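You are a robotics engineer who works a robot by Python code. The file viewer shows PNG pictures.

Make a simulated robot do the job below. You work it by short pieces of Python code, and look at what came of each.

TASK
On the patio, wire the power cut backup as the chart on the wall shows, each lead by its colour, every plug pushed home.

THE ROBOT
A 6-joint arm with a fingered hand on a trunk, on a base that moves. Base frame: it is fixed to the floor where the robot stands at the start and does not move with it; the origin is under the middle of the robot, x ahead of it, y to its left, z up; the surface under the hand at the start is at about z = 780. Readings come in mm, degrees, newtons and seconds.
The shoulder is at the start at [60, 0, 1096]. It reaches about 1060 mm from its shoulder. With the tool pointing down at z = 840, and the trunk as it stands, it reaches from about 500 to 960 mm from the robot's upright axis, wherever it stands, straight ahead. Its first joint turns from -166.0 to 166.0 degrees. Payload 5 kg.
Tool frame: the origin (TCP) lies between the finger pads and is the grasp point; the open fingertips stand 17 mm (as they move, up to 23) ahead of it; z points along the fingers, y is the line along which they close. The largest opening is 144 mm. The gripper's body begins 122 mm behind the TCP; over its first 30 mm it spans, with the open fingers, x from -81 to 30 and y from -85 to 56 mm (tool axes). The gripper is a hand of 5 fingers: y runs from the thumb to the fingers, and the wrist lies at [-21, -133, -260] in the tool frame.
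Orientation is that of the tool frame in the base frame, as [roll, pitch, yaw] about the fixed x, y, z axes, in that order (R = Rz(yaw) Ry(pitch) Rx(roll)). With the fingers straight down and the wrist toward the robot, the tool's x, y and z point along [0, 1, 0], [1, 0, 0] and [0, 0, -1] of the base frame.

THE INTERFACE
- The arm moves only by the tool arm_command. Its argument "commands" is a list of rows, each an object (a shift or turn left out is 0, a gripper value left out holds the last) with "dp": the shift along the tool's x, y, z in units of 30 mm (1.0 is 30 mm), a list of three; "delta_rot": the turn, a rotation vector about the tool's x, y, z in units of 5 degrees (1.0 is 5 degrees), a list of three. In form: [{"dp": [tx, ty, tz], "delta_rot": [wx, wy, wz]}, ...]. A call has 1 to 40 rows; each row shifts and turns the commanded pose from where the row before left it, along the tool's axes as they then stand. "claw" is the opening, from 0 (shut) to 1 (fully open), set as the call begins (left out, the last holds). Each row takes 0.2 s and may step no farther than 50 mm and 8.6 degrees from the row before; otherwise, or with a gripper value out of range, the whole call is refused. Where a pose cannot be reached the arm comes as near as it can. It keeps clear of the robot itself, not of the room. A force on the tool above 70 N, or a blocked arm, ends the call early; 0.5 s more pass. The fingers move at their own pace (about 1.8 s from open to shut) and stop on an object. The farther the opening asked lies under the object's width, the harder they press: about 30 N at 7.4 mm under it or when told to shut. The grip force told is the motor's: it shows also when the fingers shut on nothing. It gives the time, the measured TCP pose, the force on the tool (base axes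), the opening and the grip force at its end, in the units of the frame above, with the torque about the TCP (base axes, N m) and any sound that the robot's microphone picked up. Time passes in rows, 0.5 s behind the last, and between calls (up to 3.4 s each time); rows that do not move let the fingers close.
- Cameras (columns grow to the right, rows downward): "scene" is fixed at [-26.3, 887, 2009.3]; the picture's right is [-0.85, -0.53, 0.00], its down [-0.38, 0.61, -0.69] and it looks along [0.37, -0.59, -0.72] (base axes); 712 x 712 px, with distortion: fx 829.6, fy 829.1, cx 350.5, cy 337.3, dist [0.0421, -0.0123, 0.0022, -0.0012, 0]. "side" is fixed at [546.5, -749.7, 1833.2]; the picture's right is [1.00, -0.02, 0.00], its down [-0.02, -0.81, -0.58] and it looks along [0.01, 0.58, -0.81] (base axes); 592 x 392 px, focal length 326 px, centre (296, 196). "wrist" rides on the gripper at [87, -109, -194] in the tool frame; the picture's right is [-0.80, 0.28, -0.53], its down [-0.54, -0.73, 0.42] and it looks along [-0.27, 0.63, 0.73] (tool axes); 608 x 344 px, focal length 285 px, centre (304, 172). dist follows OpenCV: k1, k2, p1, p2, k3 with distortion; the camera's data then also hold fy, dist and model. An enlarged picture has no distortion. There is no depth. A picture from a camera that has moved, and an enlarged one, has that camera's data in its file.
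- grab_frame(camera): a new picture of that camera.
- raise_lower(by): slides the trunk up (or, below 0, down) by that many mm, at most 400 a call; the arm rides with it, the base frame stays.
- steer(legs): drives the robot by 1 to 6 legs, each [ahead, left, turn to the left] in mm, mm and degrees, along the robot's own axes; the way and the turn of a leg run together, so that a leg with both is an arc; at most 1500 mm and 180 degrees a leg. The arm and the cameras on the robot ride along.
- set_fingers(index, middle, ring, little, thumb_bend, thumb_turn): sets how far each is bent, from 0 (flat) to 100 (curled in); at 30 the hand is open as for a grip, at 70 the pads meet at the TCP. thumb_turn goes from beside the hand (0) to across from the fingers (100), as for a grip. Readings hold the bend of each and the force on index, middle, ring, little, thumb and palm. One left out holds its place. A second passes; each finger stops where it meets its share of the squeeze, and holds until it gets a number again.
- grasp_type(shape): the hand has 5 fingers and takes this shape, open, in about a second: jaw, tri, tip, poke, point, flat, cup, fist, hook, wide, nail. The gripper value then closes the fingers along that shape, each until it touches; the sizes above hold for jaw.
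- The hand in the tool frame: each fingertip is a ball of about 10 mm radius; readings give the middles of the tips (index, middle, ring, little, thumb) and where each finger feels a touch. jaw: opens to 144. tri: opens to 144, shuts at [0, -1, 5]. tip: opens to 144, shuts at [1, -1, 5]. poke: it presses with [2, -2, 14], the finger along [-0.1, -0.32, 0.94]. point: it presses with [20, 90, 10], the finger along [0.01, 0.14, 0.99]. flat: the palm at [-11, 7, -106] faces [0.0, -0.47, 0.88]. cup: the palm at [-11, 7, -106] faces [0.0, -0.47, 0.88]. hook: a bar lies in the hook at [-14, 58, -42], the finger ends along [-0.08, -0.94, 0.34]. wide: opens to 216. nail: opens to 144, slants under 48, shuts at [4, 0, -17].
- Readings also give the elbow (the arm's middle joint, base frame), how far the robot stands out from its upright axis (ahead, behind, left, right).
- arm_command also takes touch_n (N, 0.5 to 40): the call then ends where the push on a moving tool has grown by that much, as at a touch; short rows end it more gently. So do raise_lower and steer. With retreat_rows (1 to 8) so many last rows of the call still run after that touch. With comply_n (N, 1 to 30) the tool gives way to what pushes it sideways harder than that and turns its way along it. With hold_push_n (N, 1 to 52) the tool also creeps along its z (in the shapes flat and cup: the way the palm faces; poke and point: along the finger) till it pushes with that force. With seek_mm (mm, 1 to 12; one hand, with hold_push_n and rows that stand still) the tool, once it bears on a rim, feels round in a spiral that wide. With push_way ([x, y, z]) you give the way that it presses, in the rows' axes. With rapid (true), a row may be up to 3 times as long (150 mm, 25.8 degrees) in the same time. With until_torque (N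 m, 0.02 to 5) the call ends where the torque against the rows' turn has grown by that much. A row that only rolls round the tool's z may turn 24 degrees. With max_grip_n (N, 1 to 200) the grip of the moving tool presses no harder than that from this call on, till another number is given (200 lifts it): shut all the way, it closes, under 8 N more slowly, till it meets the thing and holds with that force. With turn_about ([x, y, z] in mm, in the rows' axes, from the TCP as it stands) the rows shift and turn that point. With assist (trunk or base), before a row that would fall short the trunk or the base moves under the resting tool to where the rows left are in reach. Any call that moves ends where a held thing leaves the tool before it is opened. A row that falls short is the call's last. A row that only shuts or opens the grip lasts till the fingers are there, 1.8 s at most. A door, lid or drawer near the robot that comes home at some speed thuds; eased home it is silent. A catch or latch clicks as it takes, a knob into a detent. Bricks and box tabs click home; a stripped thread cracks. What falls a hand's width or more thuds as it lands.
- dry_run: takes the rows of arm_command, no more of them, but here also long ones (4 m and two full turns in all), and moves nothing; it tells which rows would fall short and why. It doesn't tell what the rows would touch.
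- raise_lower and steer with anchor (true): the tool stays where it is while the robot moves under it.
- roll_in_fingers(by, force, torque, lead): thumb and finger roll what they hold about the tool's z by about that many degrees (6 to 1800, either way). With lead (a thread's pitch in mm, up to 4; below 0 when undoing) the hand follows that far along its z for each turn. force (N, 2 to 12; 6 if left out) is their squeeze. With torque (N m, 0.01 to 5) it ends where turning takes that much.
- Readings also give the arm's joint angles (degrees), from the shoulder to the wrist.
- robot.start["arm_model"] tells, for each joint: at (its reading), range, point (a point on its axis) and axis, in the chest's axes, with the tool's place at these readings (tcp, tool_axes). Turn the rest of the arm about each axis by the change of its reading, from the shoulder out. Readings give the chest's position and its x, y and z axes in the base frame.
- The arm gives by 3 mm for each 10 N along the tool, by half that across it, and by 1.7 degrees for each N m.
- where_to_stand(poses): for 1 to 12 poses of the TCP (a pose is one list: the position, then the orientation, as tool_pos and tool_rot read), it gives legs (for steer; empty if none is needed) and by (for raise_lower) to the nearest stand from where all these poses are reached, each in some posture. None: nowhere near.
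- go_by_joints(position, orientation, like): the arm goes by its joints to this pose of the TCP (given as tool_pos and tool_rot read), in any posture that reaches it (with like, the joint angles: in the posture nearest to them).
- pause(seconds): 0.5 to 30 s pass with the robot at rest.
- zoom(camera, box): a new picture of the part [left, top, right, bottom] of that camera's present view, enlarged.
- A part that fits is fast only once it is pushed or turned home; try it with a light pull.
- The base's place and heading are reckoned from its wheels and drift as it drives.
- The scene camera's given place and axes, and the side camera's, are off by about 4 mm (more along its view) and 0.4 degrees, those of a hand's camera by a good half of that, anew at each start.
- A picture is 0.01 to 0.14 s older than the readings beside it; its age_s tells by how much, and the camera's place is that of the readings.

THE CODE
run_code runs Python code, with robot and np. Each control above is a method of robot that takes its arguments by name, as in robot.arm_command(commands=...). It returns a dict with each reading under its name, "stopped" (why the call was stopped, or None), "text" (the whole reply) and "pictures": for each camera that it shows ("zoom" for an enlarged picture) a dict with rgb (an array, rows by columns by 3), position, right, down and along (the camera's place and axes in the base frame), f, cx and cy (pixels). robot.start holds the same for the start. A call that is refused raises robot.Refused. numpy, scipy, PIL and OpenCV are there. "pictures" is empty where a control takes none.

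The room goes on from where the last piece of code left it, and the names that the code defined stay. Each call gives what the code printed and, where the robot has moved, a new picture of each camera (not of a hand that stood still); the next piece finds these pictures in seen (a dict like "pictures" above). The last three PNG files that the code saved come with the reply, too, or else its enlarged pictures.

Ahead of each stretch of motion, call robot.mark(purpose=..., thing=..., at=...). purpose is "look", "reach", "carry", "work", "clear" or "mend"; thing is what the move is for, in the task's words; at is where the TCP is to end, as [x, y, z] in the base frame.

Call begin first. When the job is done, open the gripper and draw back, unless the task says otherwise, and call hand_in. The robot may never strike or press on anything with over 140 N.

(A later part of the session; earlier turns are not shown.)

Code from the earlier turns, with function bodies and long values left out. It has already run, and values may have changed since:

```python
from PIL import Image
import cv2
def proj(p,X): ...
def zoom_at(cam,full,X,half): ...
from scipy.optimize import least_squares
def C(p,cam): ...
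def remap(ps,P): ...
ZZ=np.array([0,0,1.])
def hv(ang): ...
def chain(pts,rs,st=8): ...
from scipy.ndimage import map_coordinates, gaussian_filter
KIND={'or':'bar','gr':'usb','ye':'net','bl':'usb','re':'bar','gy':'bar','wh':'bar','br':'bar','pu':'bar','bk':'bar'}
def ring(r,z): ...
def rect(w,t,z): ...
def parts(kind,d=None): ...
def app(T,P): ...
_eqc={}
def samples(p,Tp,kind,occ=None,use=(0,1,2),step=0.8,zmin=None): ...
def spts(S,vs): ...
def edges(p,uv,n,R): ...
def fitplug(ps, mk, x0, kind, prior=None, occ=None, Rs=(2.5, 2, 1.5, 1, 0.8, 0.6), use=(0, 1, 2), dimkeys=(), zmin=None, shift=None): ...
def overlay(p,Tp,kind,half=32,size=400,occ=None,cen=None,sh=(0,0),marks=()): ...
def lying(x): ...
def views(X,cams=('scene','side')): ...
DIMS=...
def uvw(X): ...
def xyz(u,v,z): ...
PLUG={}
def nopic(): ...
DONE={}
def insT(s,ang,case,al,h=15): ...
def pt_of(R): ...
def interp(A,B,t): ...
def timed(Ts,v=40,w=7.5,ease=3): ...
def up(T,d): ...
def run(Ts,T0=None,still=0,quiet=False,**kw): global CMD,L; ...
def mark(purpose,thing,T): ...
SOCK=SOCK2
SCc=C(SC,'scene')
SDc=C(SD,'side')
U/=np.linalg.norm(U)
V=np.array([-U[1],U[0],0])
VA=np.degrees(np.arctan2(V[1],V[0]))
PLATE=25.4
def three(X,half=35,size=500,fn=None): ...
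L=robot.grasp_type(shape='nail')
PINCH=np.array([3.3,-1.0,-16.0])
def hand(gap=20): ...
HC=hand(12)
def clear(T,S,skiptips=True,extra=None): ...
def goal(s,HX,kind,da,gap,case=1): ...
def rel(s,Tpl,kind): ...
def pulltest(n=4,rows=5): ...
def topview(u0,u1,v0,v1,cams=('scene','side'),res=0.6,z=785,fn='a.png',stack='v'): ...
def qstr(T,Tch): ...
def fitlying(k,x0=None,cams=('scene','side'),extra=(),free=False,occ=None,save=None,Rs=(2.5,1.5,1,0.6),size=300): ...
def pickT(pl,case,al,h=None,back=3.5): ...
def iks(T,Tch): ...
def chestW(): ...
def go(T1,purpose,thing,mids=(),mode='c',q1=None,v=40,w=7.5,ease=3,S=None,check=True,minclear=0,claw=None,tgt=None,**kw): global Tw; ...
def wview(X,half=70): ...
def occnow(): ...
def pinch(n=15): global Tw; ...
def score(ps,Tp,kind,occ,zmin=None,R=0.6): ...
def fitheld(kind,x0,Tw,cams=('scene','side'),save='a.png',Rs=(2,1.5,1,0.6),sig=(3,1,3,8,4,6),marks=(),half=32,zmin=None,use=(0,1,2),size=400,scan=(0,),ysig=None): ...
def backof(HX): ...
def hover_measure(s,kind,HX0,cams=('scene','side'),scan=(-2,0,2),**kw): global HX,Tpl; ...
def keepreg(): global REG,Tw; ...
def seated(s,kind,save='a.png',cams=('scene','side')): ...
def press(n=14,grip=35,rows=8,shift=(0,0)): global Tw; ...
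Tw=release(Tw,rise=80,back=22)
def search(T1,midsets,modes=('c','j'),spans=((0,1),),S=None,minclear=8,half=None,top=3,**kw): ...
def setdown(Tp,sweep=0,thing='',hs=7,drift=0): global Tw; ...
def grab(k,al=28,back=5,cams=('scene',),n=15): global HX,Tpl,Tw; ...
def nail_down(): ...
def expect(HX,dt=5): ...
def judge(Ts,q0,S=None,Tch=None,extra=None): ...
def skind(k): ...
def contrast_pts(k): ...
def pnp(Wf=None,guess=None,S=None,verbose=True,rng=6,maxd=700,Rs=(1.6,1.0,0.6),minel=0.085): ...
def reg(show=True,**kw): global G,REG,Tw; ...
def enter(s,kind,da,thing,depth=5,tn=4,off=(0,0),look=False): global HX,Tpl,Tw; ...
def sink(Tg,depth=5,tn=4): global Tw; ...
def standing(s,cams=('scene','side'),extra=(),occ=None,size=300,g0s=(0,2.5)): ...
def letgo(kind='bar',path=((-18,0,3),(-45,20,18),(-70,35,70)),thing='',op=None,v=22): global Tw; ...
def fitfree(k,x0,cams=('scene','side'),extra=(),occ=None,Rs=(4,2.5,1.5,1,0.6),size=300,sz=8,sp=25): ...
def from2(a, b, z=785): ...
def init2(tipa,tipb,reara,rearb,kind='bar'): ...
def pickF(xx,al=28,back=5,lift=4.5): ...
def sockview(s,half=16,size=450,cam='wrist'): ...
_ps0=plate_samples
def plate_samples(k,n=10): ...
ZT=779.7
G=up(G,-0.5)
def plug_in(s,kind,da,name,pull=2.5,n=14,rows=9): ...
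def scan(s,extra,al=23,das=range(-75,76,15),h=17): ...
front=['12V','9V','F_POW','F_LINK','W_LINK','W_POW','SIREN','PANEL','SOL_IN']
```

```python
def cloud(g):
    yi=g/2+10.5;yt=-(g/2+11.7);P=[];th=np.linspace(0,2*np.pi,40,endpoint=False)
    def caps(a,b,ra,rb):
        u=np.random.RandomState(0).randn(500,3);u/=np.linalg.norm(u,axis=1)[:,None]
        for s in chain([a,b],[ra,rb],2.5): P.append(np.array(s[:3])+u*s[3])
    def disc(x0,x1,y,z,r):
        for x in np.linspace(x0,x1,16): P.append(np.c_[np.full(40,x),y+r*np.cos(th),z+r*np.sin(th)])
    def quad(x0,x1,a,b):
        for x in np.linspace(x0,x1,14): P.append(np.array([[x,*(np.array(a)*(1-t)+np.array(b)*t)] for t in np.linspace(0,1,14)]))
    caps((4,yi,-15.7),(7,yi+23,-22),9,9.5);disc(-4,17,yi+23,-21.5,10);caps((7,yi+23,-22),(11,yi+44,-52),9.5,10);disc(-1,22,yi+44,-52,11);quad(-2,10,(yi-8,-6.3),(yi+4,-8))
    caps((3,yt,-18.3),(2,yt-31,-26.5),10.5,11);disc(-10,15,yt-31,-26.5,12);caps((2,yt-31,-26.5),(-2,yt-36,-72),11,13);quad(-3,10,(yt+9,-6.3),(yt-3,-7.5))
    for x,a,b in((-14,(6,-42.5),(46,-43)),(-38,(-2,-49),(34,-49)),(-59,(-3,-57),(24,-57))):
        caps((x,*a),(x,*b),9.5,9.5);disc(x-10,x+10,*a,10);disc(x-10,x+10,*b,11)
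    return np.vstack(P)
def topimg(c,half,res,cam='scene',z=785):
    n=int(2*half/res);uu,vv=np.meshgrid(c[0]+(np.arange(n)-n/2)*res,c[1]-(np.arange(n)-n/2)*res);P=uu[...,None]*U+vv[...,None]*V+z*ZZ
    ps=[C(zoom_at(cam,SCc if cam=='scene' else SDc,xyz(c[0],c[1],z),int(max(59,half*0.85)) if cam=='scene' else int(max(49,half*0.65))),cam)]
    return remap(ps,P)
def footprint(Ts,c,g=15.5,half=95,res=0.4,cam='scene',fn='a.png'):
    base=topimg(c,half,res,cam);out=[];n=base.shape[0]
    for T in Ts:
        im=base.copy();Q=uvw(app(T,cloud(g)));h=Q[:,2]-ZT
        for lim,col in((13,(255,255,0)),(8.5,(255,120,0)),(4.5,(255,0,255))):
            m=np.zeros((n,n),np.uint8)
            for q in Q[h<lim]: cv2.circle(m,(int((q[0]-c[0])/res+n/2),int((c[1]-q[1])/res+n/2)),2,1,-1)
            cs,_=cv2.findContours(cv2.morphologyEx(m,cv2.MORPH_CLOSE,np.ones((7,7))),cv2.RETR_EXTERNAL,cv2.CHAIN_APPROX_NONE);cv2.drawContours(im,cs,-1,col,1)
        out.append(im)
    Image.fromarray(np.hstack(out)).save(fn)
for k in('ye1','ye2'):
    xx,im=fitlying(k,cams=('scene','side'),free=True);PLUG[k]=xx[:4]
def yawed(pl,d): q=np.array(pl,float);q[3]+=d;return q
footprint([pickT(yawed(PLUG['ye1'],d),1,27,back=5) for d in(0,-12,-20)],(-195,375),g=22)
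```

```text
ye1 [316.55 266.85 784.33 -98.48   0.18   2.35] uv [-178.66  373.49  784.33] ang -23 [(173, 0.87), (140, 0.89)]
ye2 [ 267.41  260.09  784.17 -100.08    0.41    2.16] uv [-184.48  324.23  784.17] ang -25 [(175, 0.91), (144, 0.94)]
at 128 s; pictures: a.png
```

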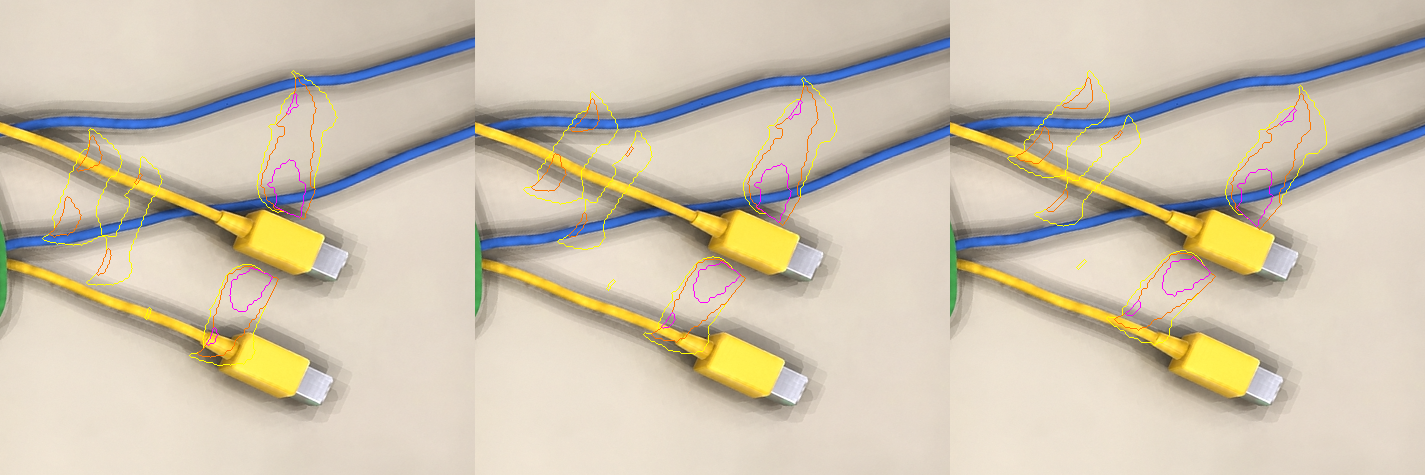

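```python
Tp=up(pickT(yawed(PLUG['ye1'],-6),1,27,back=6),5.5)
k=search(up(Tp,20),[[xyz(-200,520,940)],[xyz(-190,480,920)],[xyz(-170,500,960),xyz(-180,400,900)]],lift=(0,0,0),pre=(0,0,30),half=-1,top=2)
if k and go(up(Tp,20),'reach','yellow lead, first plug',claw=20,tgt=Tp,**k):
    G=up(G,2.0);keepreg();Tc=Tw.copy();reg();print(Tw[:3,3]-Tc[:3,3])
    xx,im=fitlying('ye1',cams=('scene',),extra=[wview(PLUG['ye1'][:3])],occ=occnow(),free=True,save='a.png')
```

```text
727 mids 1 c (0, 1) {'ok': True, 'q': [-37, 55, 77, -129, -111, 92], 'marg': 27, 'jump': 5, 'clear': (29.4, 'TABLE', (-62, 24, -57)), 'arm': 156, 'selfc': 26, 'rot': 116, 'jt': 455, 'mid': (72.8, 'TABLE')}
735 mids 0 c (0, 1) {'ok': True, 'q': [-37, 55, 77, -129, -111, 92], 'marg': 29, 'jump': 6, 'clear': (29.4, 'TABLE', (-62, 24, -57)), 'arm': 156, 'selfc': 26, 'rot': 116, 'jt': 455, 'mid': (73.4, 'TABLE')}
-216,644,928 ψ94 τ-63 e3 | -206,592,927 ψ102 τ-52 e2 | -198,544,925 ψ113 τ-38 e2 | -191,494,921 ψ128 τ-18 e1 | -187,450,911 ψ142 τ-1 e0 | -184,399,880 ψ156 τ15 e0 | -183,376,848 ψ165 τ26 e0 | -183,376,816 ψ165 τ26 e0
19 {'ok': True, 'q': [-37, 55, 77, -129, -111, 92], 'marg': 27, 'jump': 4, 'clear': (29.4, 'TABLE', (-62, 24, -57)), 'arm': 147, 'selfc': 25, 'rot': 116, 'jt': 455, 'mid': (67.2, 'TABLE')}
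t132.0 pinch[313.5 279.5 820.1] psi/tau[165.5  27.1] F[0.6, -0.3, 0.4] Tq[0.02, 0.0, 0.0] gap19.5 grip0.0 ff[0.1, 0.0, 0.1, 0.0, 0.0] tips[[3.8, 19.6, -15.7], [3.3, -21.3, -18.1]] q[ -37   56   76 -129 -112   92] err[-4.6  6.8  3.9] [-0.1  0.2 -0. ]  {"joints allow a turn about the tool's z of": [90.0, -110.0]}
pnp: no plates in view
[0. 0. 0.]
ye1 [317.83 267.97 785.83 -97.07   2.73  -9.33] uv [-179.42  375.01  785.83] ang -22 [(22, 0.59), (137, 0.85)]
at 132 s; pictures: scene, wrist, side, a.png
```

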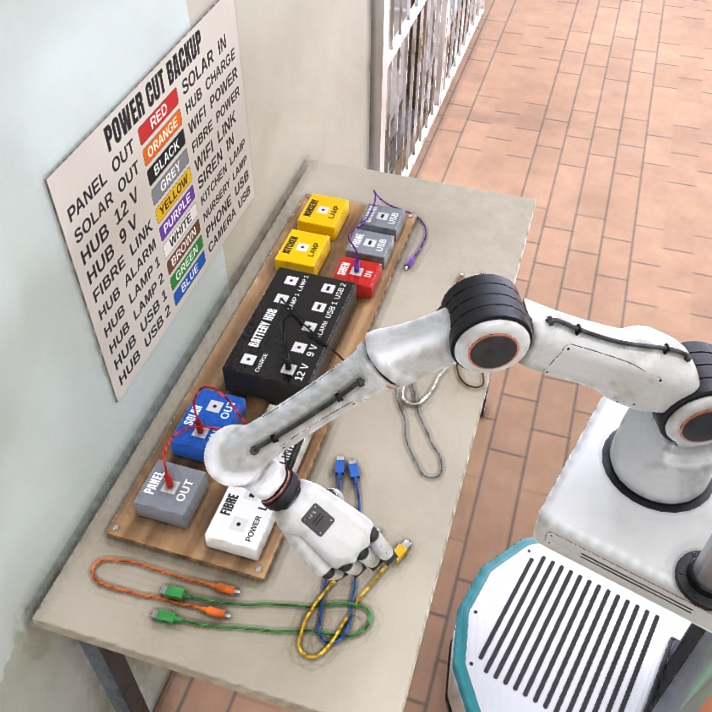

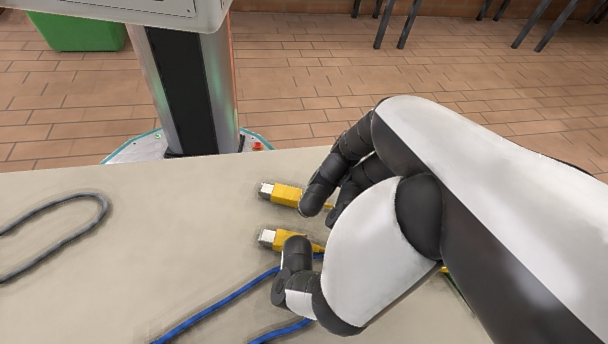

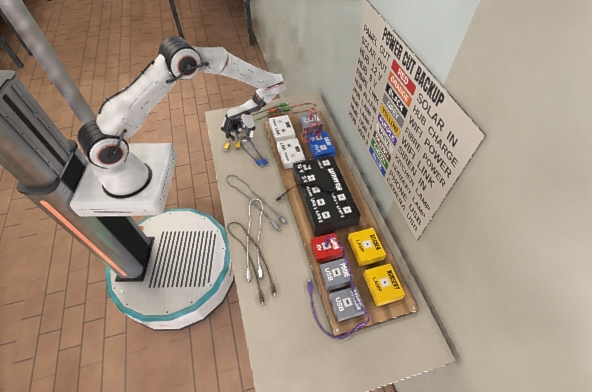

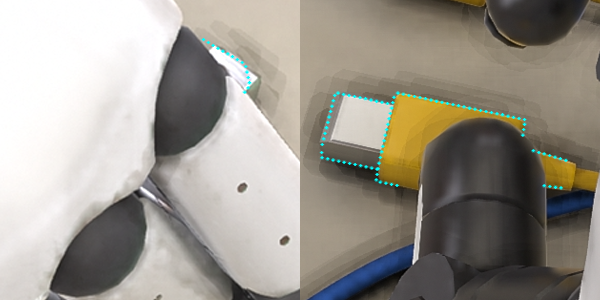

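```python
def regplug(k,x=None,sig=(2,2,1.5),save=None):
    # shift the registration so that the hand camera sees plug k where the fixed cameras measured it
    global G
    kind=KIND[k[:2]];x=list(PLUG[k][:4])+[0,0] if x is None else list(x);x[2]+=0.6;T0=lying(x);p=wview(T0[:3,3]);occ=occnow();sg=np.array(sig,float)
    xx,Tp_,q,sh=fitplug([p],lambda v:up(T0,v),[0,0,0.],kind,prior=lambda v:3*v/sg,occ=occ,Rs=(3.5,2.5,1.5,0.8,0.6));print('regplug',-xx,q)
    if q[0][1]>0.6: G=up(G,-xx);keepreg()
    if save: Image.fromarray(overlay(p,Tp_,kind,occ=occ,size=300)).save(save)
regplug('ye1');regplug('ye2')
mark('reach','yellow lead, first plug',Tp)
Ts=timed([interp(Tw,up(Tp,8),t) for t in np.linspace(0,1,4)]+[Tp],v=5,ease=2)
run(Ts,T0=Tw,touch_n=2.5);keepreg();print(app(Tw,PINCH)-app(Tp,PINCH))
HX,Tpl=fitheld('net',[2,0,-4.5,27,6,0],Tw,scan=(-3,0,3),cams=('side',),sig=(3,3,3,3,6,3))
```

```text
regplug [-0.56 -1.45  1.25] [(138, 0.75)]
regplug [ 0.84 -0.29  1.57] [(135, 0.62)]
t133.5 pinch[311.6 279.4 795.6] psi/tau[166.   26.8] F[-0.2, -0.8, -0.8] Tq[0.0, 0.02, 0.02] gap19.5 grip0.1 ff[0.0, 0.0, 0.1, 0.0, 0.0] tips[[3.8, 19.6, -15.7], [3.3, -21.3, -18.1]] q[ -38   57   76 -131 -108   90] err[-6.4  6.8 -0.7] [ 0.2 -0.1  0.5]  {"joints allow a turn about the tool's z of": [90.0, -100.0]}
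[-0.31 -0.01  1.07]
held [  2.37   2.37   0.47  33.77   2.02 -23.78] back 8.5 [(147, 0.67), (149, 0.68)] [[0.0, -0.0], [0.4, 0.2]]
at 134 s; pictures: scene, wrist, side, a.png
```

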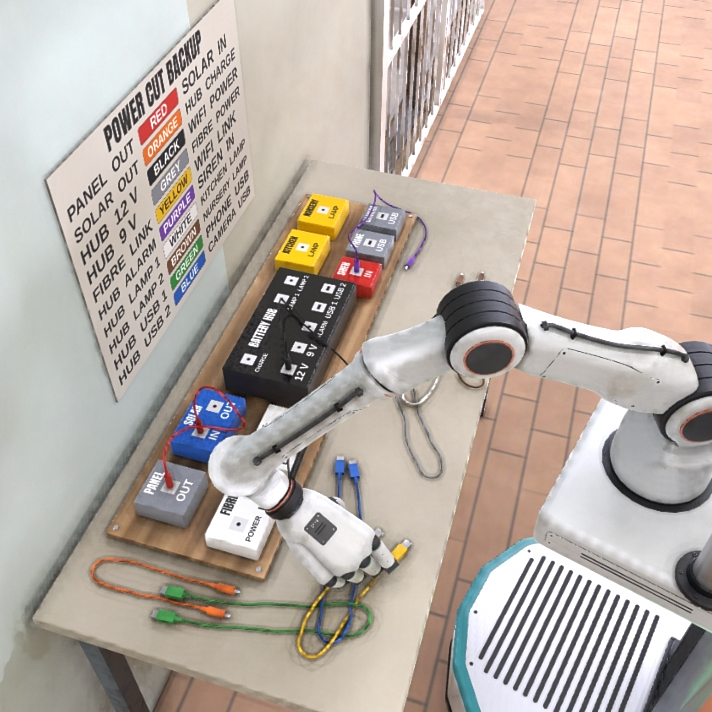

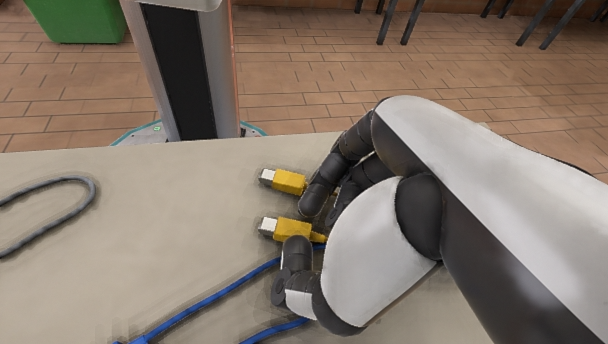

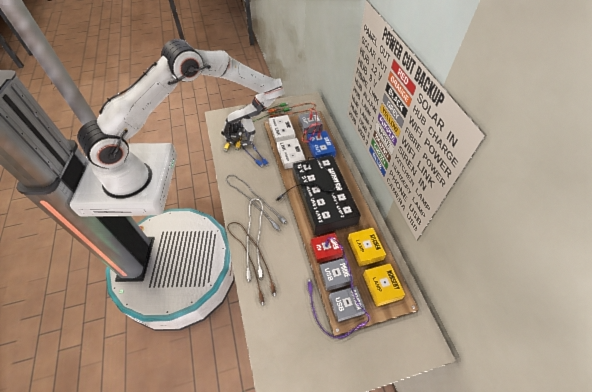

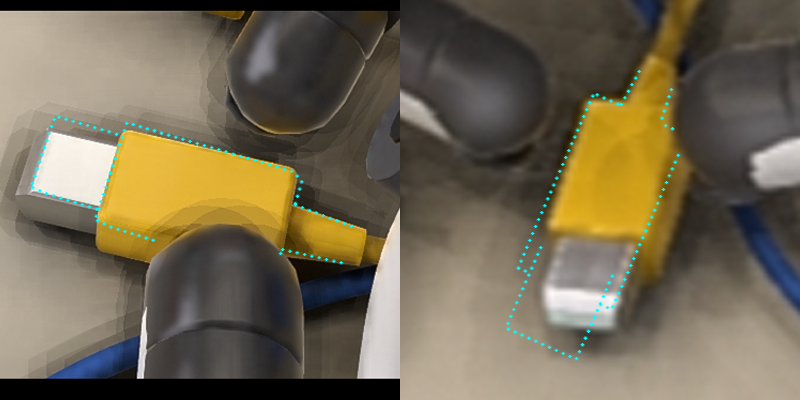

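```python
_dirs=np.array([[np.cos(e)*np.cos(a),np.cos(e)*np.sin(a),np.sin(e)] for e in np.radians([0,45]) for a in np.radians([0,45,90])]+[[0,0,1]])
def rbox(w,t,z0,z1,r):
    return np.vstack([np.array([sx*(w/2-r),sy*(t/2-r),(z1-r) if sz>0 else (z0+r)])+_dirs*[sx,sy,sz]*r for sx in(-1,1) for sy in(-1,1) for sz in(-1,1)])
_parts0=parts
def parts(kind,d=None):
    d=d or DIMS[kind];h=d['L']/2
    if kind=='bar': return _parts0(kind,d)
    return [rbox(d['w'],d['t'],-h,h,1.2),np.vstack([rect(d['nw'],d['nt'],h),rect(d['nw'],d['nt'],h+d['nL']-0.8),rect(d['nw']-1.2,d['nt']-1.2,h+d['nL'])]),np.vstack([ring(3.6,-h),ring(2.7,-h-12)])]
_eqc.clear()
COL={'ye':(230,185,20),'gr':(50,150,55),'bl':(45,105,220),'re':(215,45,45),'or':(245,110,30),'pu':(130,55,190),'br':(135,80,55)}
CUR=None
def chroma(p,key):
    if p.get('_ck')!=key:
        g=gaussian_filter(np.asarray(p['rgb']).astype(np.float32),(0.7,0.7,0));c=np.array(COL[key],float);c=c/c.sum()-np.array([0.355,0.337,0.308]);n=g/(g.sum(-1,keepdims=True)+30)
        n=n-n.mean(-1,keepdims=True);p['_c']=np.clip(((n-np.array([0.022,0.004,-0.025])*0.8)@c)/(c@c),-0.2,0.75);p['_ck']=key
    return p['_c']
def edges_chroma(p,uv,n,R):
    g=chroma(p,CUR);s=np.arange(-R-1,R+1.01,0.25);xy=uv[:,None]+s[None,:,None]*n[:,None];pr=map_coordinates(g,[xy[...,1],xy[...,0]],order=1,mode='nearest')
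    gm=np.clip((pr[:,:-8]-pr[:,8:])/2,0,None);s=s[4:-4];j=(gm*np.exp(-s**2/(2*(R*1.2)**2))).argmax(1);H,W=g.shape
    ins=(uv[:,0]>R)&(uv[:,0]<W-R)&(uv[:,1]>R)&(uv[:,1]<H-R)
    return s[j],np.clip(gm[np.arange(len(j)),j]/0.07,0,1)*ins*((j>0)&(j<len(s)-1))
def edges_for(p,S,uv,R,fine):
    d,w=edges(p,uv,S[:,4:6],R)
    if CUR in COL:
        d2,w2=edges_chroma(p,uv,S[:,4:6],R);b=S[:,0]!=1
        if fine: # brightness edges are sharper: keep them where they agree with the colour edge
            use=b&~((np.abs(d-d2)<1.5)&(w2>0.3))
        else: use=b
        d=np.where(use,d2,d);w=np.where(use,w2,w)
        if not fine: w=np.where(b,w,w*0.5)
    return d,w
def fitplug(ps,mk,x0,kind,prior=None,occ=None,Rs=(2.5,2,1.5,1,0.8,0.6),use=(0,1,2),dimkeys=(),zmin=None,shift=None):
    x=np.r_[x0,[DIMS[kind][k] for k in dimkeys],np.zeros(2*len(ps))];n0=len(x0);n1=n0+len(dimkeys)
    shift=shift or [0.01]*len(ps);sh=np.repeat(shift,2);v0=parts(kind)
    def vv(x): return parts(kind,{**DIMS[kind],**dict(zip(dimkeys,x[n0:n1]))}) if dimkeys else v0
    for R in Rs:
        data=[]
        for i,p in enumerate(ps):
            S,sc=samples(p,mk(x[:n0]),kind,occ,use,zmin=zmin)
            if len(S)<3: continue
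            uv=proj(p,app(mk(x[:n0]),spts(S,vv(x))))+sc*x[n1+2*i:n1+2*i+2];d,w=edges_for(p,S,uv,max(R*sc,2),R<=1);data.append((i,p,S,sc,uv+d[:,None]*S[:,4:6],w))
        def f(x):
            T=mk(x[:n0]);v=vv(x);r=[(((proj(p,app(T,spts(S,v)))+sc*x[n1+2*i:n1+2*i+2]-tg)*S[:,4:6]).sum(1))/sc*w/max(0.25*R,0.6/sc) for i,p,S,sc,tg,w in data]
            r=np.concatenate(r+[np.zeros(1)]);r=np.sign(r)*np.sqrt(np.log1p(r*r))
            return np.r_[r,2*np.array(prior(x[:n0])) if prior else [],2*x[n1:]/sh]
        x=least_squares(f,x,max_nfev=12).x
    T=mk(x[:n0]);q=[]
    for i,p,S,sc,tg,w in data:
        e=np.abs(((proj(p,app(T,spts(S,vv(x))))+sc*x[n1+2*i:n1+2*i+2]-tg)*S[:,4:6]).sum(1))/sc;q.append((len(S),round(float(np.mean((e<max(0.3,0.8/sc))&(w>0.3))),2)))
    return x[:n1],T,q,x[n1:].reshape(-1,2)
def score(ps,Tp,kind,occ,zmin=None,R=0.6):
    tot=0
    for p in ps:
        S,sc=samples(p,Tp,kind,occ,zmin=zmin,step=0.8)
        if len(S)<3: continue
        uv=proj(p,app(Tp,spts(S,parts(kind))));d,w=edges_for(p,S,uv,max(R*sc,2),True);tot+=(w*np.exp(-(d/sc/0.5)**2)-0.25).sum()
    return tot
CUR='ye';DIMS['net']=dict(w=16,t=12.5,L=28,nw=11.6,nt=7.8,nL=12);ims=[]
for k in('ye1','ye2'):
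    x=PLUG[k];ps=views(x[:3],('side',) if k=='ye1' else ('scene','side'))+[wview(x[:3],55)]
    xx,Tp_,q,sh=fitplug(ps,lambda v:lying([v[0],v[1],v[2],v[3],0,0]),[x[0],x[1],785,x[3]],'net',occ=occnow(),dimkeys=('w','t','L','nw','nt','nL'),shift=[0.1]*(len(ps)-1)+[2],prior=lambda v:[(v[2]-785)/1],Rs=(3,2,1.5,1,0.8,0.6))
    print(k,xx,q,sh[-1]);old=DIMS['net'];DIMS['net']=dict(zip(('w','t','L','nw','nt','nL'),xx[4:]));ims+=[overlay(p,Tp_,'net',size=300,occ=occnow(),sh=s) for p,s in zip(ps,sh)];DIMS['net']=old
Image.fromarray(np.hstack(ims)).save('a.png')
```

```text
ye1 [316.32 265.62 784.8  -98.    15.38  13.4   27.97  11.38   7.64  10.93] [(125, 0.69), (150, 0.89)] [ 0.9  -0.25]
ye2 [267.41 260.04 784.09 -99.8   16.    11.67  28.38  11.77   7.13  11.53] [(103, 0.87), (139, 0.94), (129, 0.87)] [ 0.02 -1.03]
at 134 s; pictures: a.png
```

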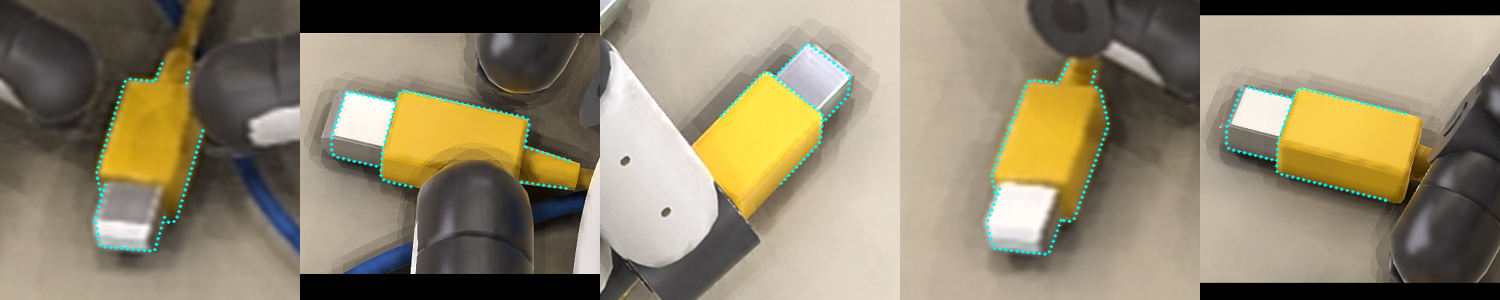

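```python
import inspect
three(np.array(PLUG['ye1'][:3]),60)
```

```text
at 134 s; pictures: a.png
```

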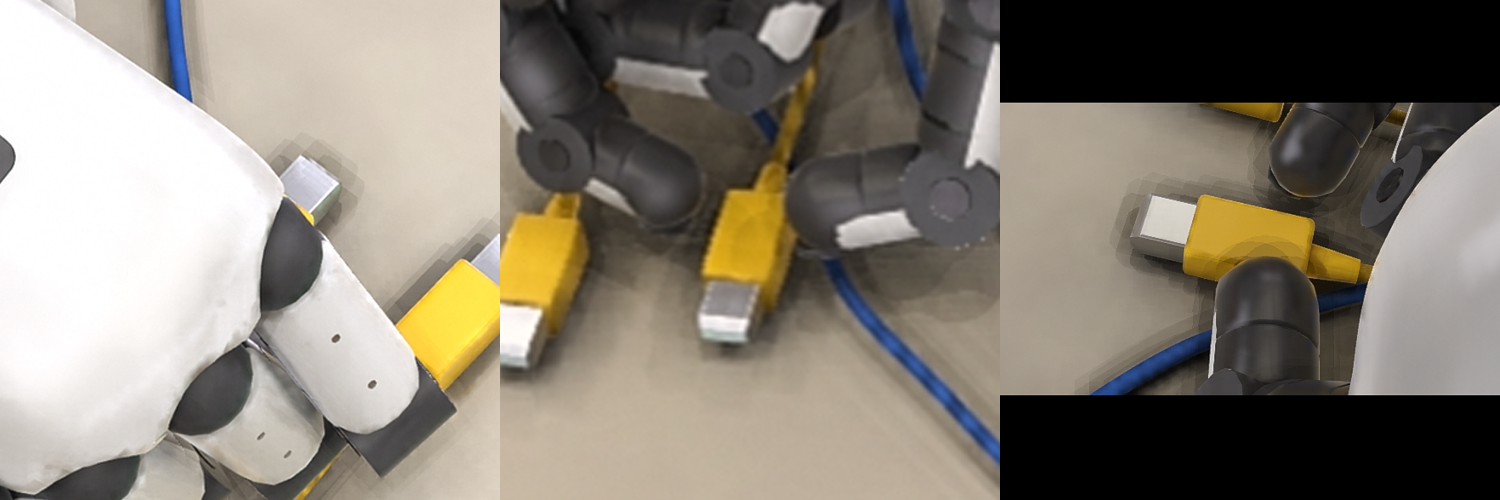

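```python
print(Tw.round(2)); print(app(Tw,PINCH), L['fingertips'], L.get('touch'))
print(L['text'])
nopic()
```

```text
[[ -0.22  -0.97  -0.11 315.78]
 [ -0.86   0.25  -0.44 268.75]
 [  0.45  -0.    -0.89 781.5 ]
 [  0.     0.     0.     1.  ]]
[317.74 272.65 797.27] [[3.8, 19.6, -15.7], [-11.4, -5.2, -66.7], [-36.0, -10.1, -78.5], [-51.3, -11.7, -87.6], [3.3, -21.3, -18.1]] None
t: 133.5
tool_pos: [309.6, 275.5, 779.8]
tool_rot: [-179.9, -26.8, -104.0]
force: [-0.2, -0.8, -0.8]
ft_torque: [0.0, 0.02, 0.02]
finger_gap: 19.5
grasp_force: 0.1
shape: nail
bend: [72.0, 93.0, 95.0, 96.0, 50.0, 100.0]
finger forces: [0.0, 0.0, 0.1, 0.0, 0.0, 0.0]
fingertips: [[3.8, 19.6, -15.7], [-11.4, -5.2, -66.7], [-36.0, -10.1, -78.5], [-51.3, -11.7, -87.6], [3.3, -21.3, -18.1]]
joint angles: [-37.5, 57.3, 0.0, 75.9, -130.8, -108.4, 89.7]
elbow: [213.6, 173.6, 1255.8]
joints allow a turn about the tool's z of: [90.0, -100.0]
trunk travel left (down, up): [-505.0, 85.0]
robot x, y, heading: [-97.6, -19.9, 0.4]
stands out: [631.0, 319.0, 451.0, 319.0]
chest position: [-98.4, -18.8, 1097.8]
chest axes: [[1.0, 0.0036, -0.0006], [-0.0036, 1.0, -0.0008], [0.0006, 0.0008, 1.0]]
at 134 s; pictures: n.png
```

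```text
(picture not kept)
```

```python
CUR='ye'
a=hv(PLUG['ye1'][3])
T1=up(Tw,a*2.0-ZZ*2.2)
mark('reach','yellow plug for FIBRE LINK',T1)
run([interp(Tw,T1,0.5),T1],T0=Tw,touch_n=2,quiet=True);keepreg();print(L['force'],L.get('touch'),L['stopped'],app(Tw,PINCH))
run([Tw]*5,T0=Tw,claw=0,max_grip_n=15);keepreg();print(L['fingertips'],L.get('touch'),L['finger forces'])
HX,Tpl=fitheld('net',[2.5,0,-5,27,0,0],Tw,scan=(-3,0,3),cams=('side',))
```

```text
[-0.7, 0.9, -1.1] None None [317.66 270.36 797.08]
t136.4 pinch[312.5 278.7 794.5] psi/tau[166.   26.7] F[0.5, 0.4, 0.2] Tq[-0.04, -0.01, 0.0] gap9.4 grip15.1 ff[11.6, 0.0, 0.1, 0.1, 11.9] tips[[4.6, 15.4, -16.4], [2.9, -15.6, -18.2]] q[ -37   57   76 -131 -108   89] err[-5.1  8.3 -2.6] [ 0.1 -0.   0.4]  {'mean force': [0.18, 0.34, 0.32], 'touch': [[0.9, 8.5, -10.1], None, None, None, [0.1, -7.8, -9.4]], "joints allow a turn about the tool's z of": [90.0, -100.0]}
[[4.6, 15.4, -16.4], [-12.0, -3.7, -82.7], [-34.9, -8.5, -92.3], [-51.7, -7.8, -99.9], [2.9, -15.6, -18.2]] [[0.9, 8.5, -10.1], None, None, None, [0.1, -7.8, -9.4]] [11.6, 0.0, 0.1, 0.1, 11.9, 0.0]
held [ 2.23  0.71 -3.05 26.42 -6.59 -3.27] back 4.6 [(134, 0.85), (104, 0.76)] [[0.0, -0.0], [0.2, 0.1]]
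at 136 s; pictures: scene, wrist, side, a.png
```

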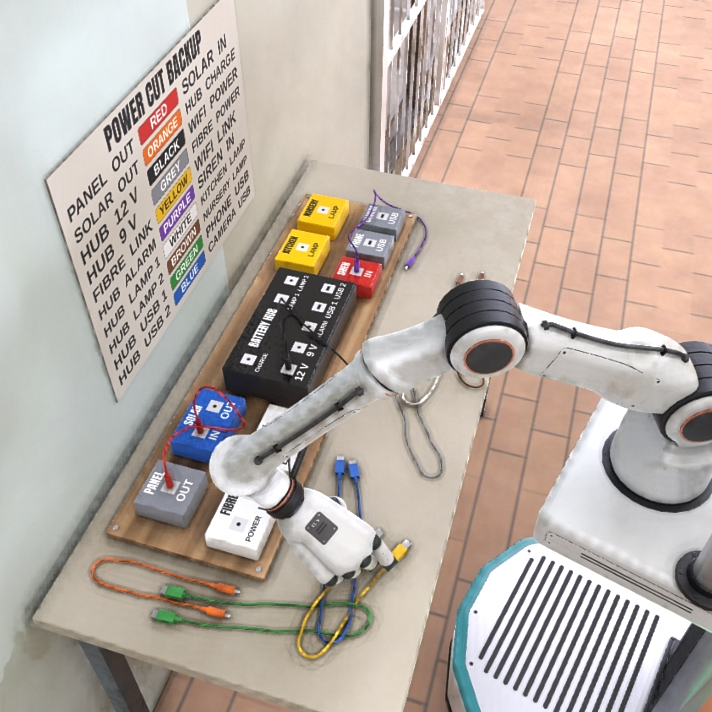

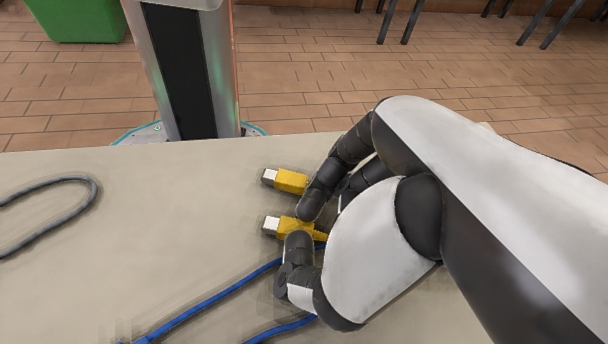

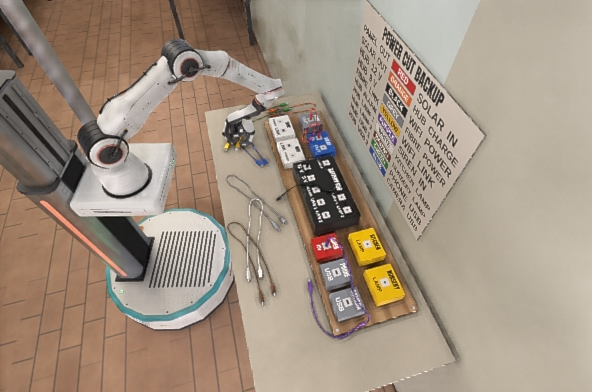

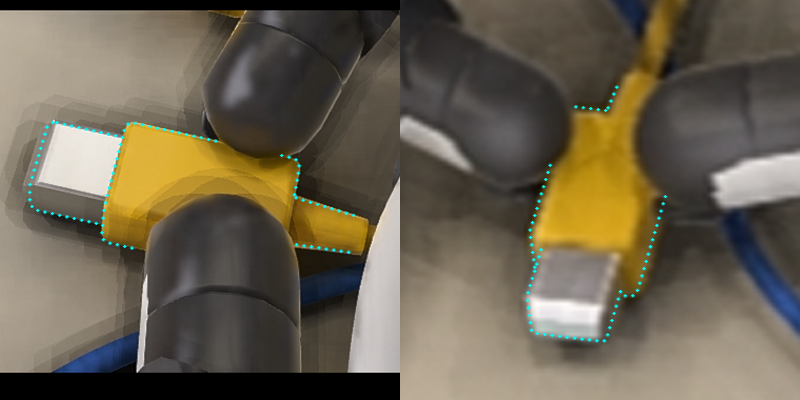

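```python
Tg=goal('F_LINK',HX,'net',0,17)
mark('carry','yellow plug to FIBRE LINK',Tg)
run([up(Tw,4),up(Tw,11),up(Tw,18)],T0=Tw);keepreg();print(L['fingertips'],L.get('touch'),L['finger forces'])
HX,Tpl=fitheld('net',HX,Tw,scan=(-2,0,2),cams=('side',))
```

```text
t137.5 pinch[312.2 275.6 811.2] psi/tau[166.   26.6] F[-0.3, -0.6, -0.9] Tq[0.0, 0.01, -0.01] gap9.3 grip14.8 ff[11.5, 0.0, 0.0, 0.0, 11.5] tips[[4.6, 15.4, -16.4], [2.9, -15.6, -18.2]] q[ -37   55   77 -130 -110   90] err[-5.6  5.  -4.3] [ 0.1 -0.1  0.4]  {'touch': [[-0.1, 8.3, -10.6], None, None, None, [0.2, -8.3, -9.4]], "joints allow a turn about the tool's z of": [90.0, -100.0]}
[[4.6, 15.4, -16.4], [-12.0, -3.7, -82.7], [-35.9, -6.3, -93.0], [-51.7, -7.8, -99.9], [2.9, -15.6, -18.2]] [[-0.1, 8.3, -10.6], None, None, None, [0.2, -8.3, -9.4]] [11.5, 0.0, 0.0, 0.0, 11.5, 0.1]
held [ 2.34  0.47 -3.28 27.38 -6.67 -4.99] back 4.8 [(135, 0.87), (104, 0.38)] [[0.0, -0.0], [0.5, 0.2]]
at 137 s; pictures: scene, wrist, side, a.png
```

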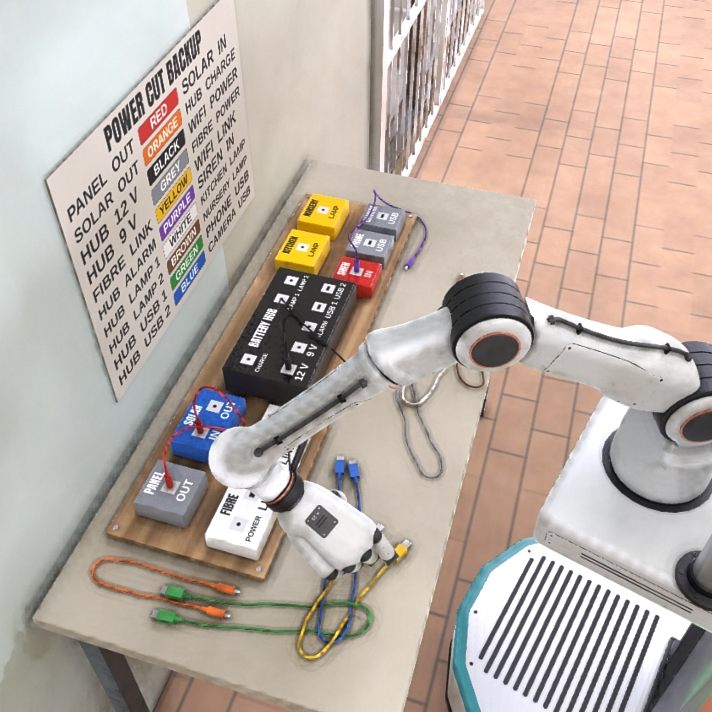

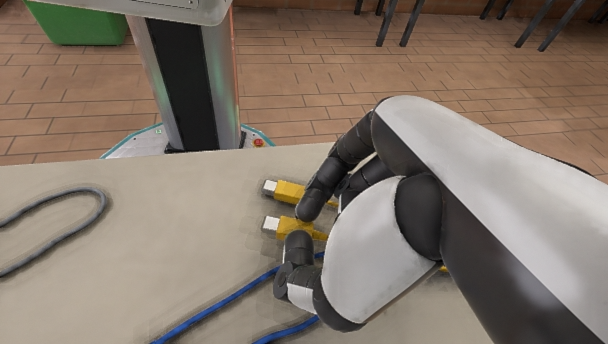

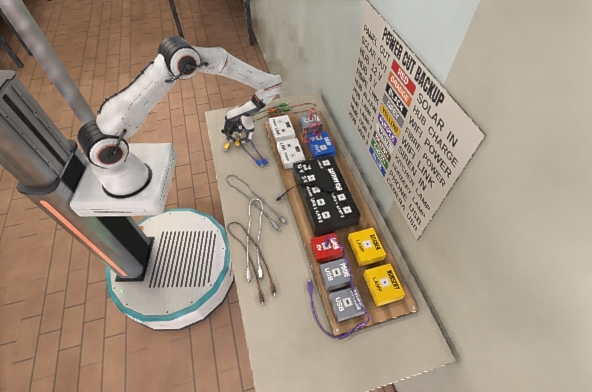

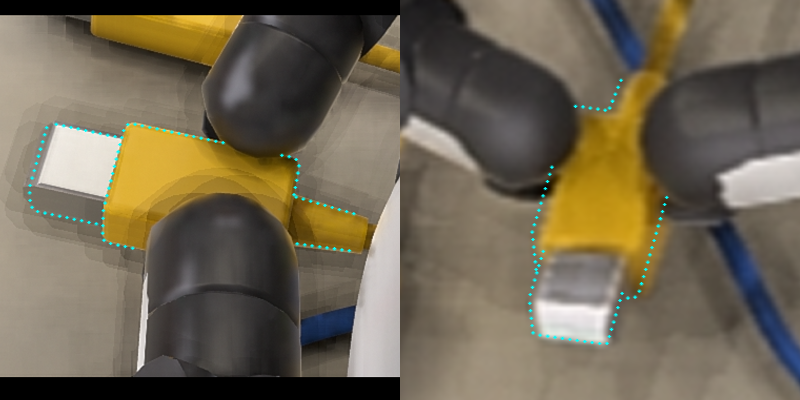

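```python
HXp=expect(HX,3);Tg=goal('F_LINK',HXp,'net',0,17)
print(uvw(app(Tg,PINCH)),pt_of(Tg[:3,:3]),clear(goal('F_LINK',HXp,'net',0,-12),HC),qstr(Tg,chestW()))
k=search(Tg,[[xyz(-175,440,875),xyz(-175,530,900)],[xyz(-150,440,880),xyz(-165,530,905)]],spans=((0,1),(0,0.85),(0.15,1)),S=HC,minclear=-3,lift=(0,0,10),pre=(0,0,15),half=-1)
```

```text
[-173.59  566.44  872.38] (np.float64(99.57100810057047), np.float64(-65.76192389088041)) (8.3, 'WIFI', (1, -50, -33)) [-24, 35, 129, 130, 72, 99] / [-24, 35, 129, -10, -72, -41] self133 arm147
726 mids 0 c (0, 1) {'ok': True, 'q': [-24, 35, 129, -10, -72, -41], 'marg': 17, 'jump': 5, 'clear': (27.8, 'TABLE', (-62, 24, -57)), 'arm': 144, 'selfc': 29, 'rot': 116, 'jt': 454, 'mid': (67.5, 'TABLE')}
730 mids 1 c (0, 1) {'ok': True, 'q': [-24, 35, 129, -10, -72, -41], 'marg': 17, 'jump': 5, 'clear': (27.8, 'TABLE', (-62, 24, -57)), 'arm': 144, 'selfc': 29, 'rot': 116, 'jt': 458, 'mid': (68.7, 'WIFI')}
733 mids 0 j  {'ok': True, 'q': [-24, 35, 129, -10, -72, -41], 'marg': 16, 'jump': 3, 'clear': (27.8, 'TABLE', (-62, 24, -57)), 'arm': 131, 'selfc': 29, 'rot': 142, 'jt': 425, 'mid': (57.2, 'WIFI')}
-181,374,814 ψ165 τ26 e0 | -181,378,834 ψ162 τ22 e0 | -177,409,859 ψ151 τ8 e0 | -174,449,879 ψ136 τ-10 e1 | -174,486,892 ψ123 τ-29 e3 | -175,527,899 ψ110 τ-48 e5 | -173,560,893 ψ101 τ-61 e6 | -173,566,872 ψ99 τ-65 e6
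at 137 s; pictures: none, as the robot has not moved
```

```python
ok=go(Tg,'carry','yellow plug to FIBRE LINK',S=HC,minclear=-3,v=30,w=6,ease=4,**k)
G=up(G,-2)
e=hover_measure('F_LINK','net',HXp)
```

```text
24 {'ok': True, 'q': [-24, 35, 129, -10, -72, -41], 'marg': 17, 'jump': 3, 'clear': (27.8, 'TABLE', (-62, 24, -57)), 'arm': 144, 'selfc': 29, 'rot': 116, 'jt': 454, 'mid': (66.3, 'WIFI')}
t142.7 pinch[499.6 318.3 870.3] psi/tau[100.3 -65.7] F[0.3, 0.5, -0.2] Tq[-0.02, 0.0, 0.0] gap8.1 grip14.4 ff[12.2, 0.0, 0.0, 0.0, 12.1] tips[[4.3, 15.1, -14.9], [2.9, -15.6, -18.2]] q[-24  36 128 -11 -72 -41] err[-5.1  8.  -2.1] [-0.1  0.1  0.7]  {'touch': [[-0.7, 7.2, -9.0], None, None, None, [0.1, -7.6, -10.5]], "joints allow a turn about the tool's z of": [280.0, -60.0]}
pnp [-2.63  1.03 -2.64 -0.12 -0.12  0.06] sd [0.8  0.6  0.14] F_POW:0.9 F_LINK:0.8 
held [ 2.54 -0.16 -4.47 27.68 -8.31 -2.23] back 4.5 [(130, 0.88), (10, 0.7), (88, 0.84)] [[-0.0, 0.0], [-0.1, 0.0], [-0.2, 0.0]]
tip-socket (u,v,z) [-0.29 -1.62 10.91] lean(u,v) deg [2.  3.1] yaw -2.9
at 143 s; pictures: scene, wrist, side, a.png
```

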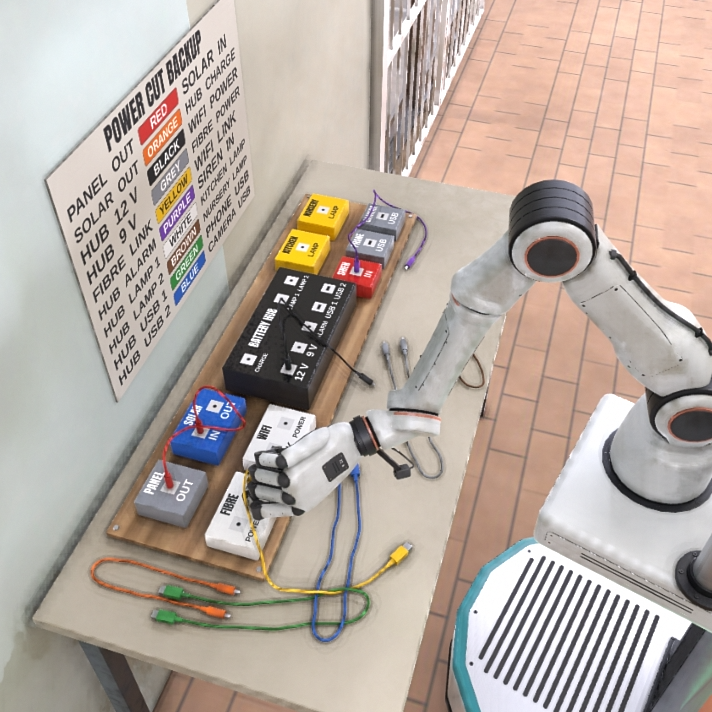

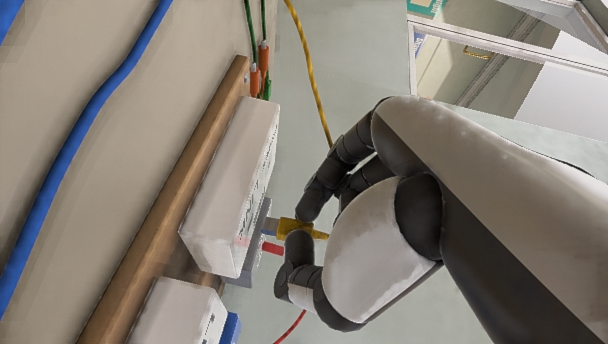

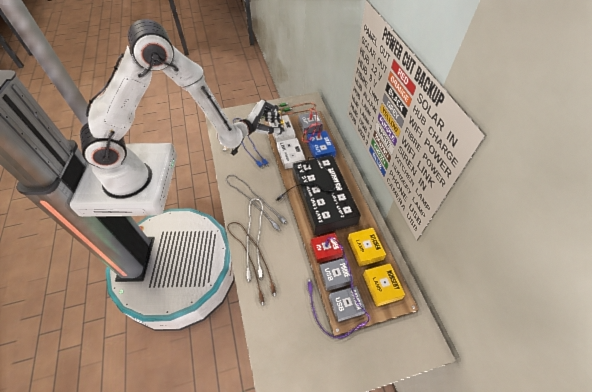

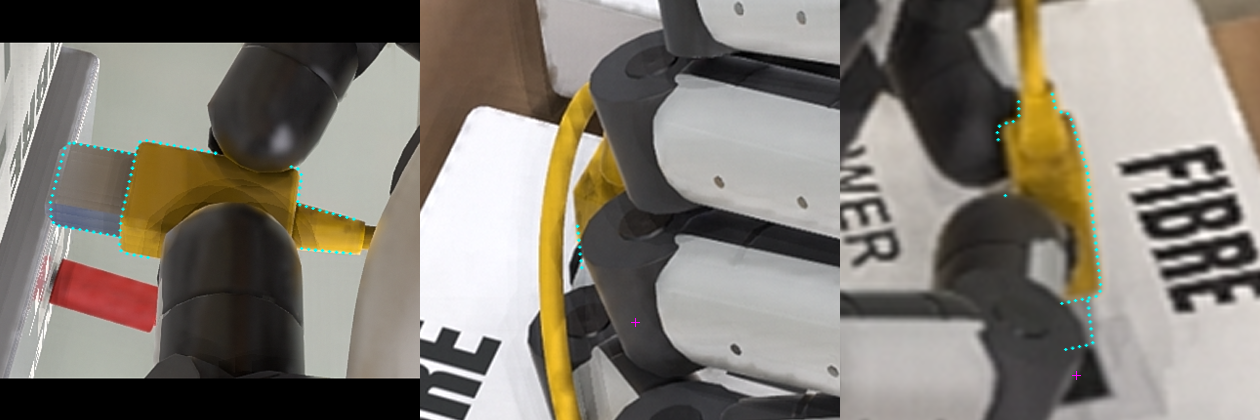

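```python
enter('F_LINK','net',0,'yellow plug into FIBRE LINK',look=True)
e=hover_measure('F_LINK','net',HX,cams=('side',),scan=(0,))
```

```text
seated clearance (7.7, 'WIFI', (1, -50, -33))
at 3.5: [-0.48 -0.6   5.63] [0.2, -0.8, 0.1]
pnp [ 1.64  0.54 -1.4   0.13 -0.   -0.01] sd [0.8  0.71 0.15] F_POW:0.9 F_LINK:0.8 
held [ 2.65 -0.38 -4.97 29.01 -7.66  0.59] back 4.7 [(131, 0.86), (77, 0.84)] [[-0.0, 0.0], [-0.1, -0.1]]
tip-socket (u,v,z) [-0.75  1.42  4.32] lean(u,v) deg [-0.8  1.7] yaw -3.1
at 144 s; pictures: scene, wrist, side, a.png
```

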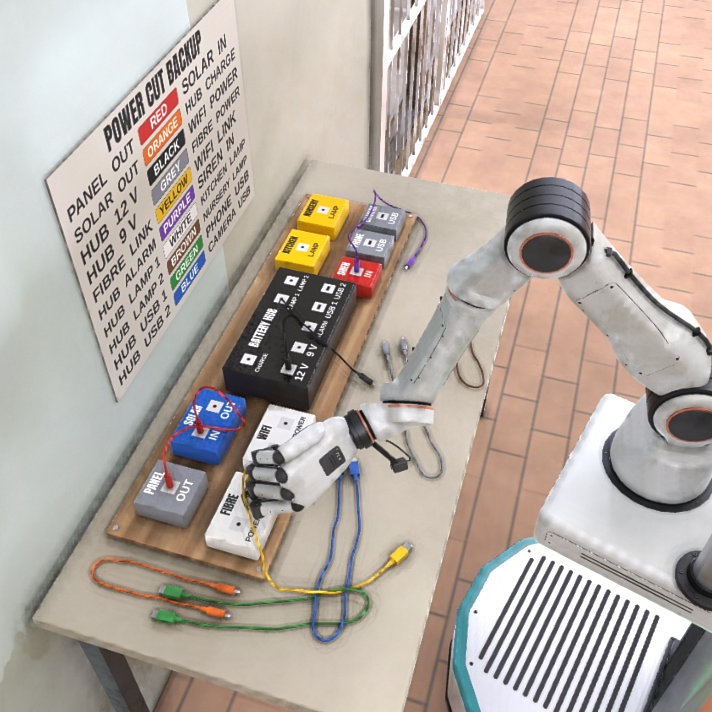

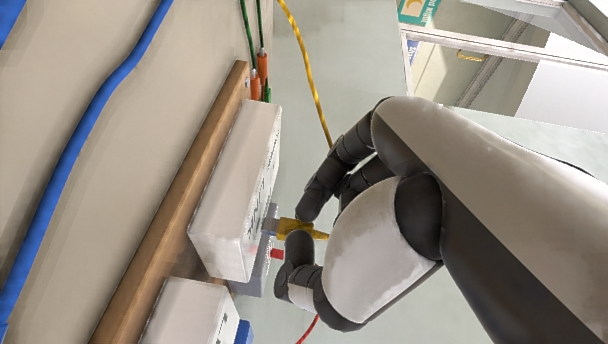

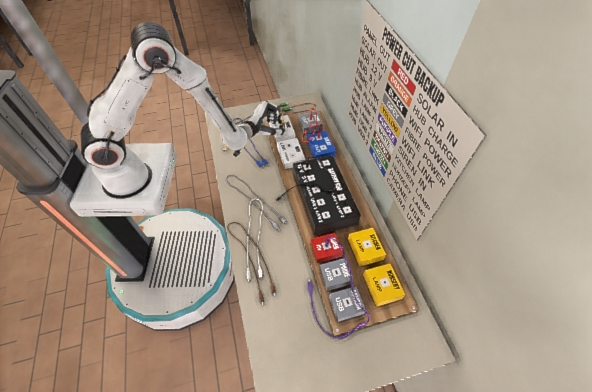

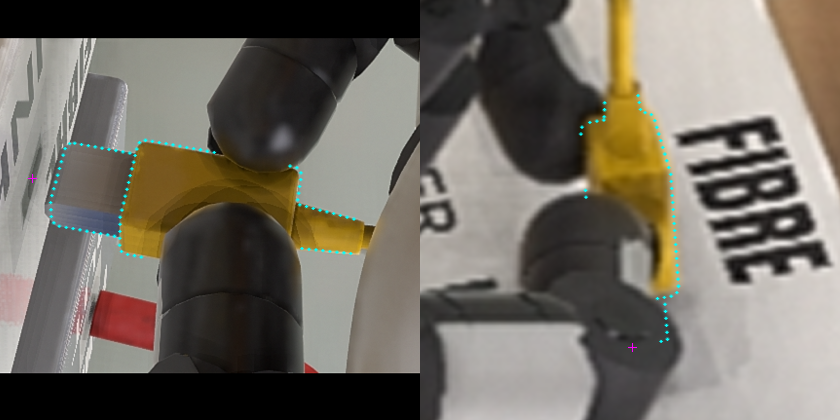

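```python
HXm=HX.copy();HXm[5]=-0.3
Tg=up(goal('F_LINK',HXm,'net',0,0),0.4*U)
run([interp(Tw,up(Tg,2.8),0.6),up(Tg,2.8)],T0=Tw,quiet=True);keepreg();print(uvw(Tw[:3,3])-uvw(Tg[:3,3]))
d=sink(Tg,depth=6,tn=4)
HX2,Tpl=fitheld('net',HX,Tw,marks=[SOCK['F_LINK']],half=36,size=420,cams=('side',),zmin=SOCK['F_LINK'][2]+1);rel('F_LINK',Tpl,'net')
```

```text
[ 0.87 -0.13  2.43]
entered: tool vs rim pose [-1.72  0.97 -4.41] F(u,v,z) [-1.12 -0.33  2.6 ]  
held [ 2.41 -0.79 -6.09 28.51 -8.28 -1.96] back 3.9 [(104, 0.88), (61, 0.93)] [[0.0, 0.0], [-0.1, 0.0]]
tip-socket (u,v,z) [-0.61 -0.11 -3.73] lean(u,v) deg [ 0.5 -0.4] yaw 1.7
at 147 s; pictures: scene, wrist, side, a.png
```

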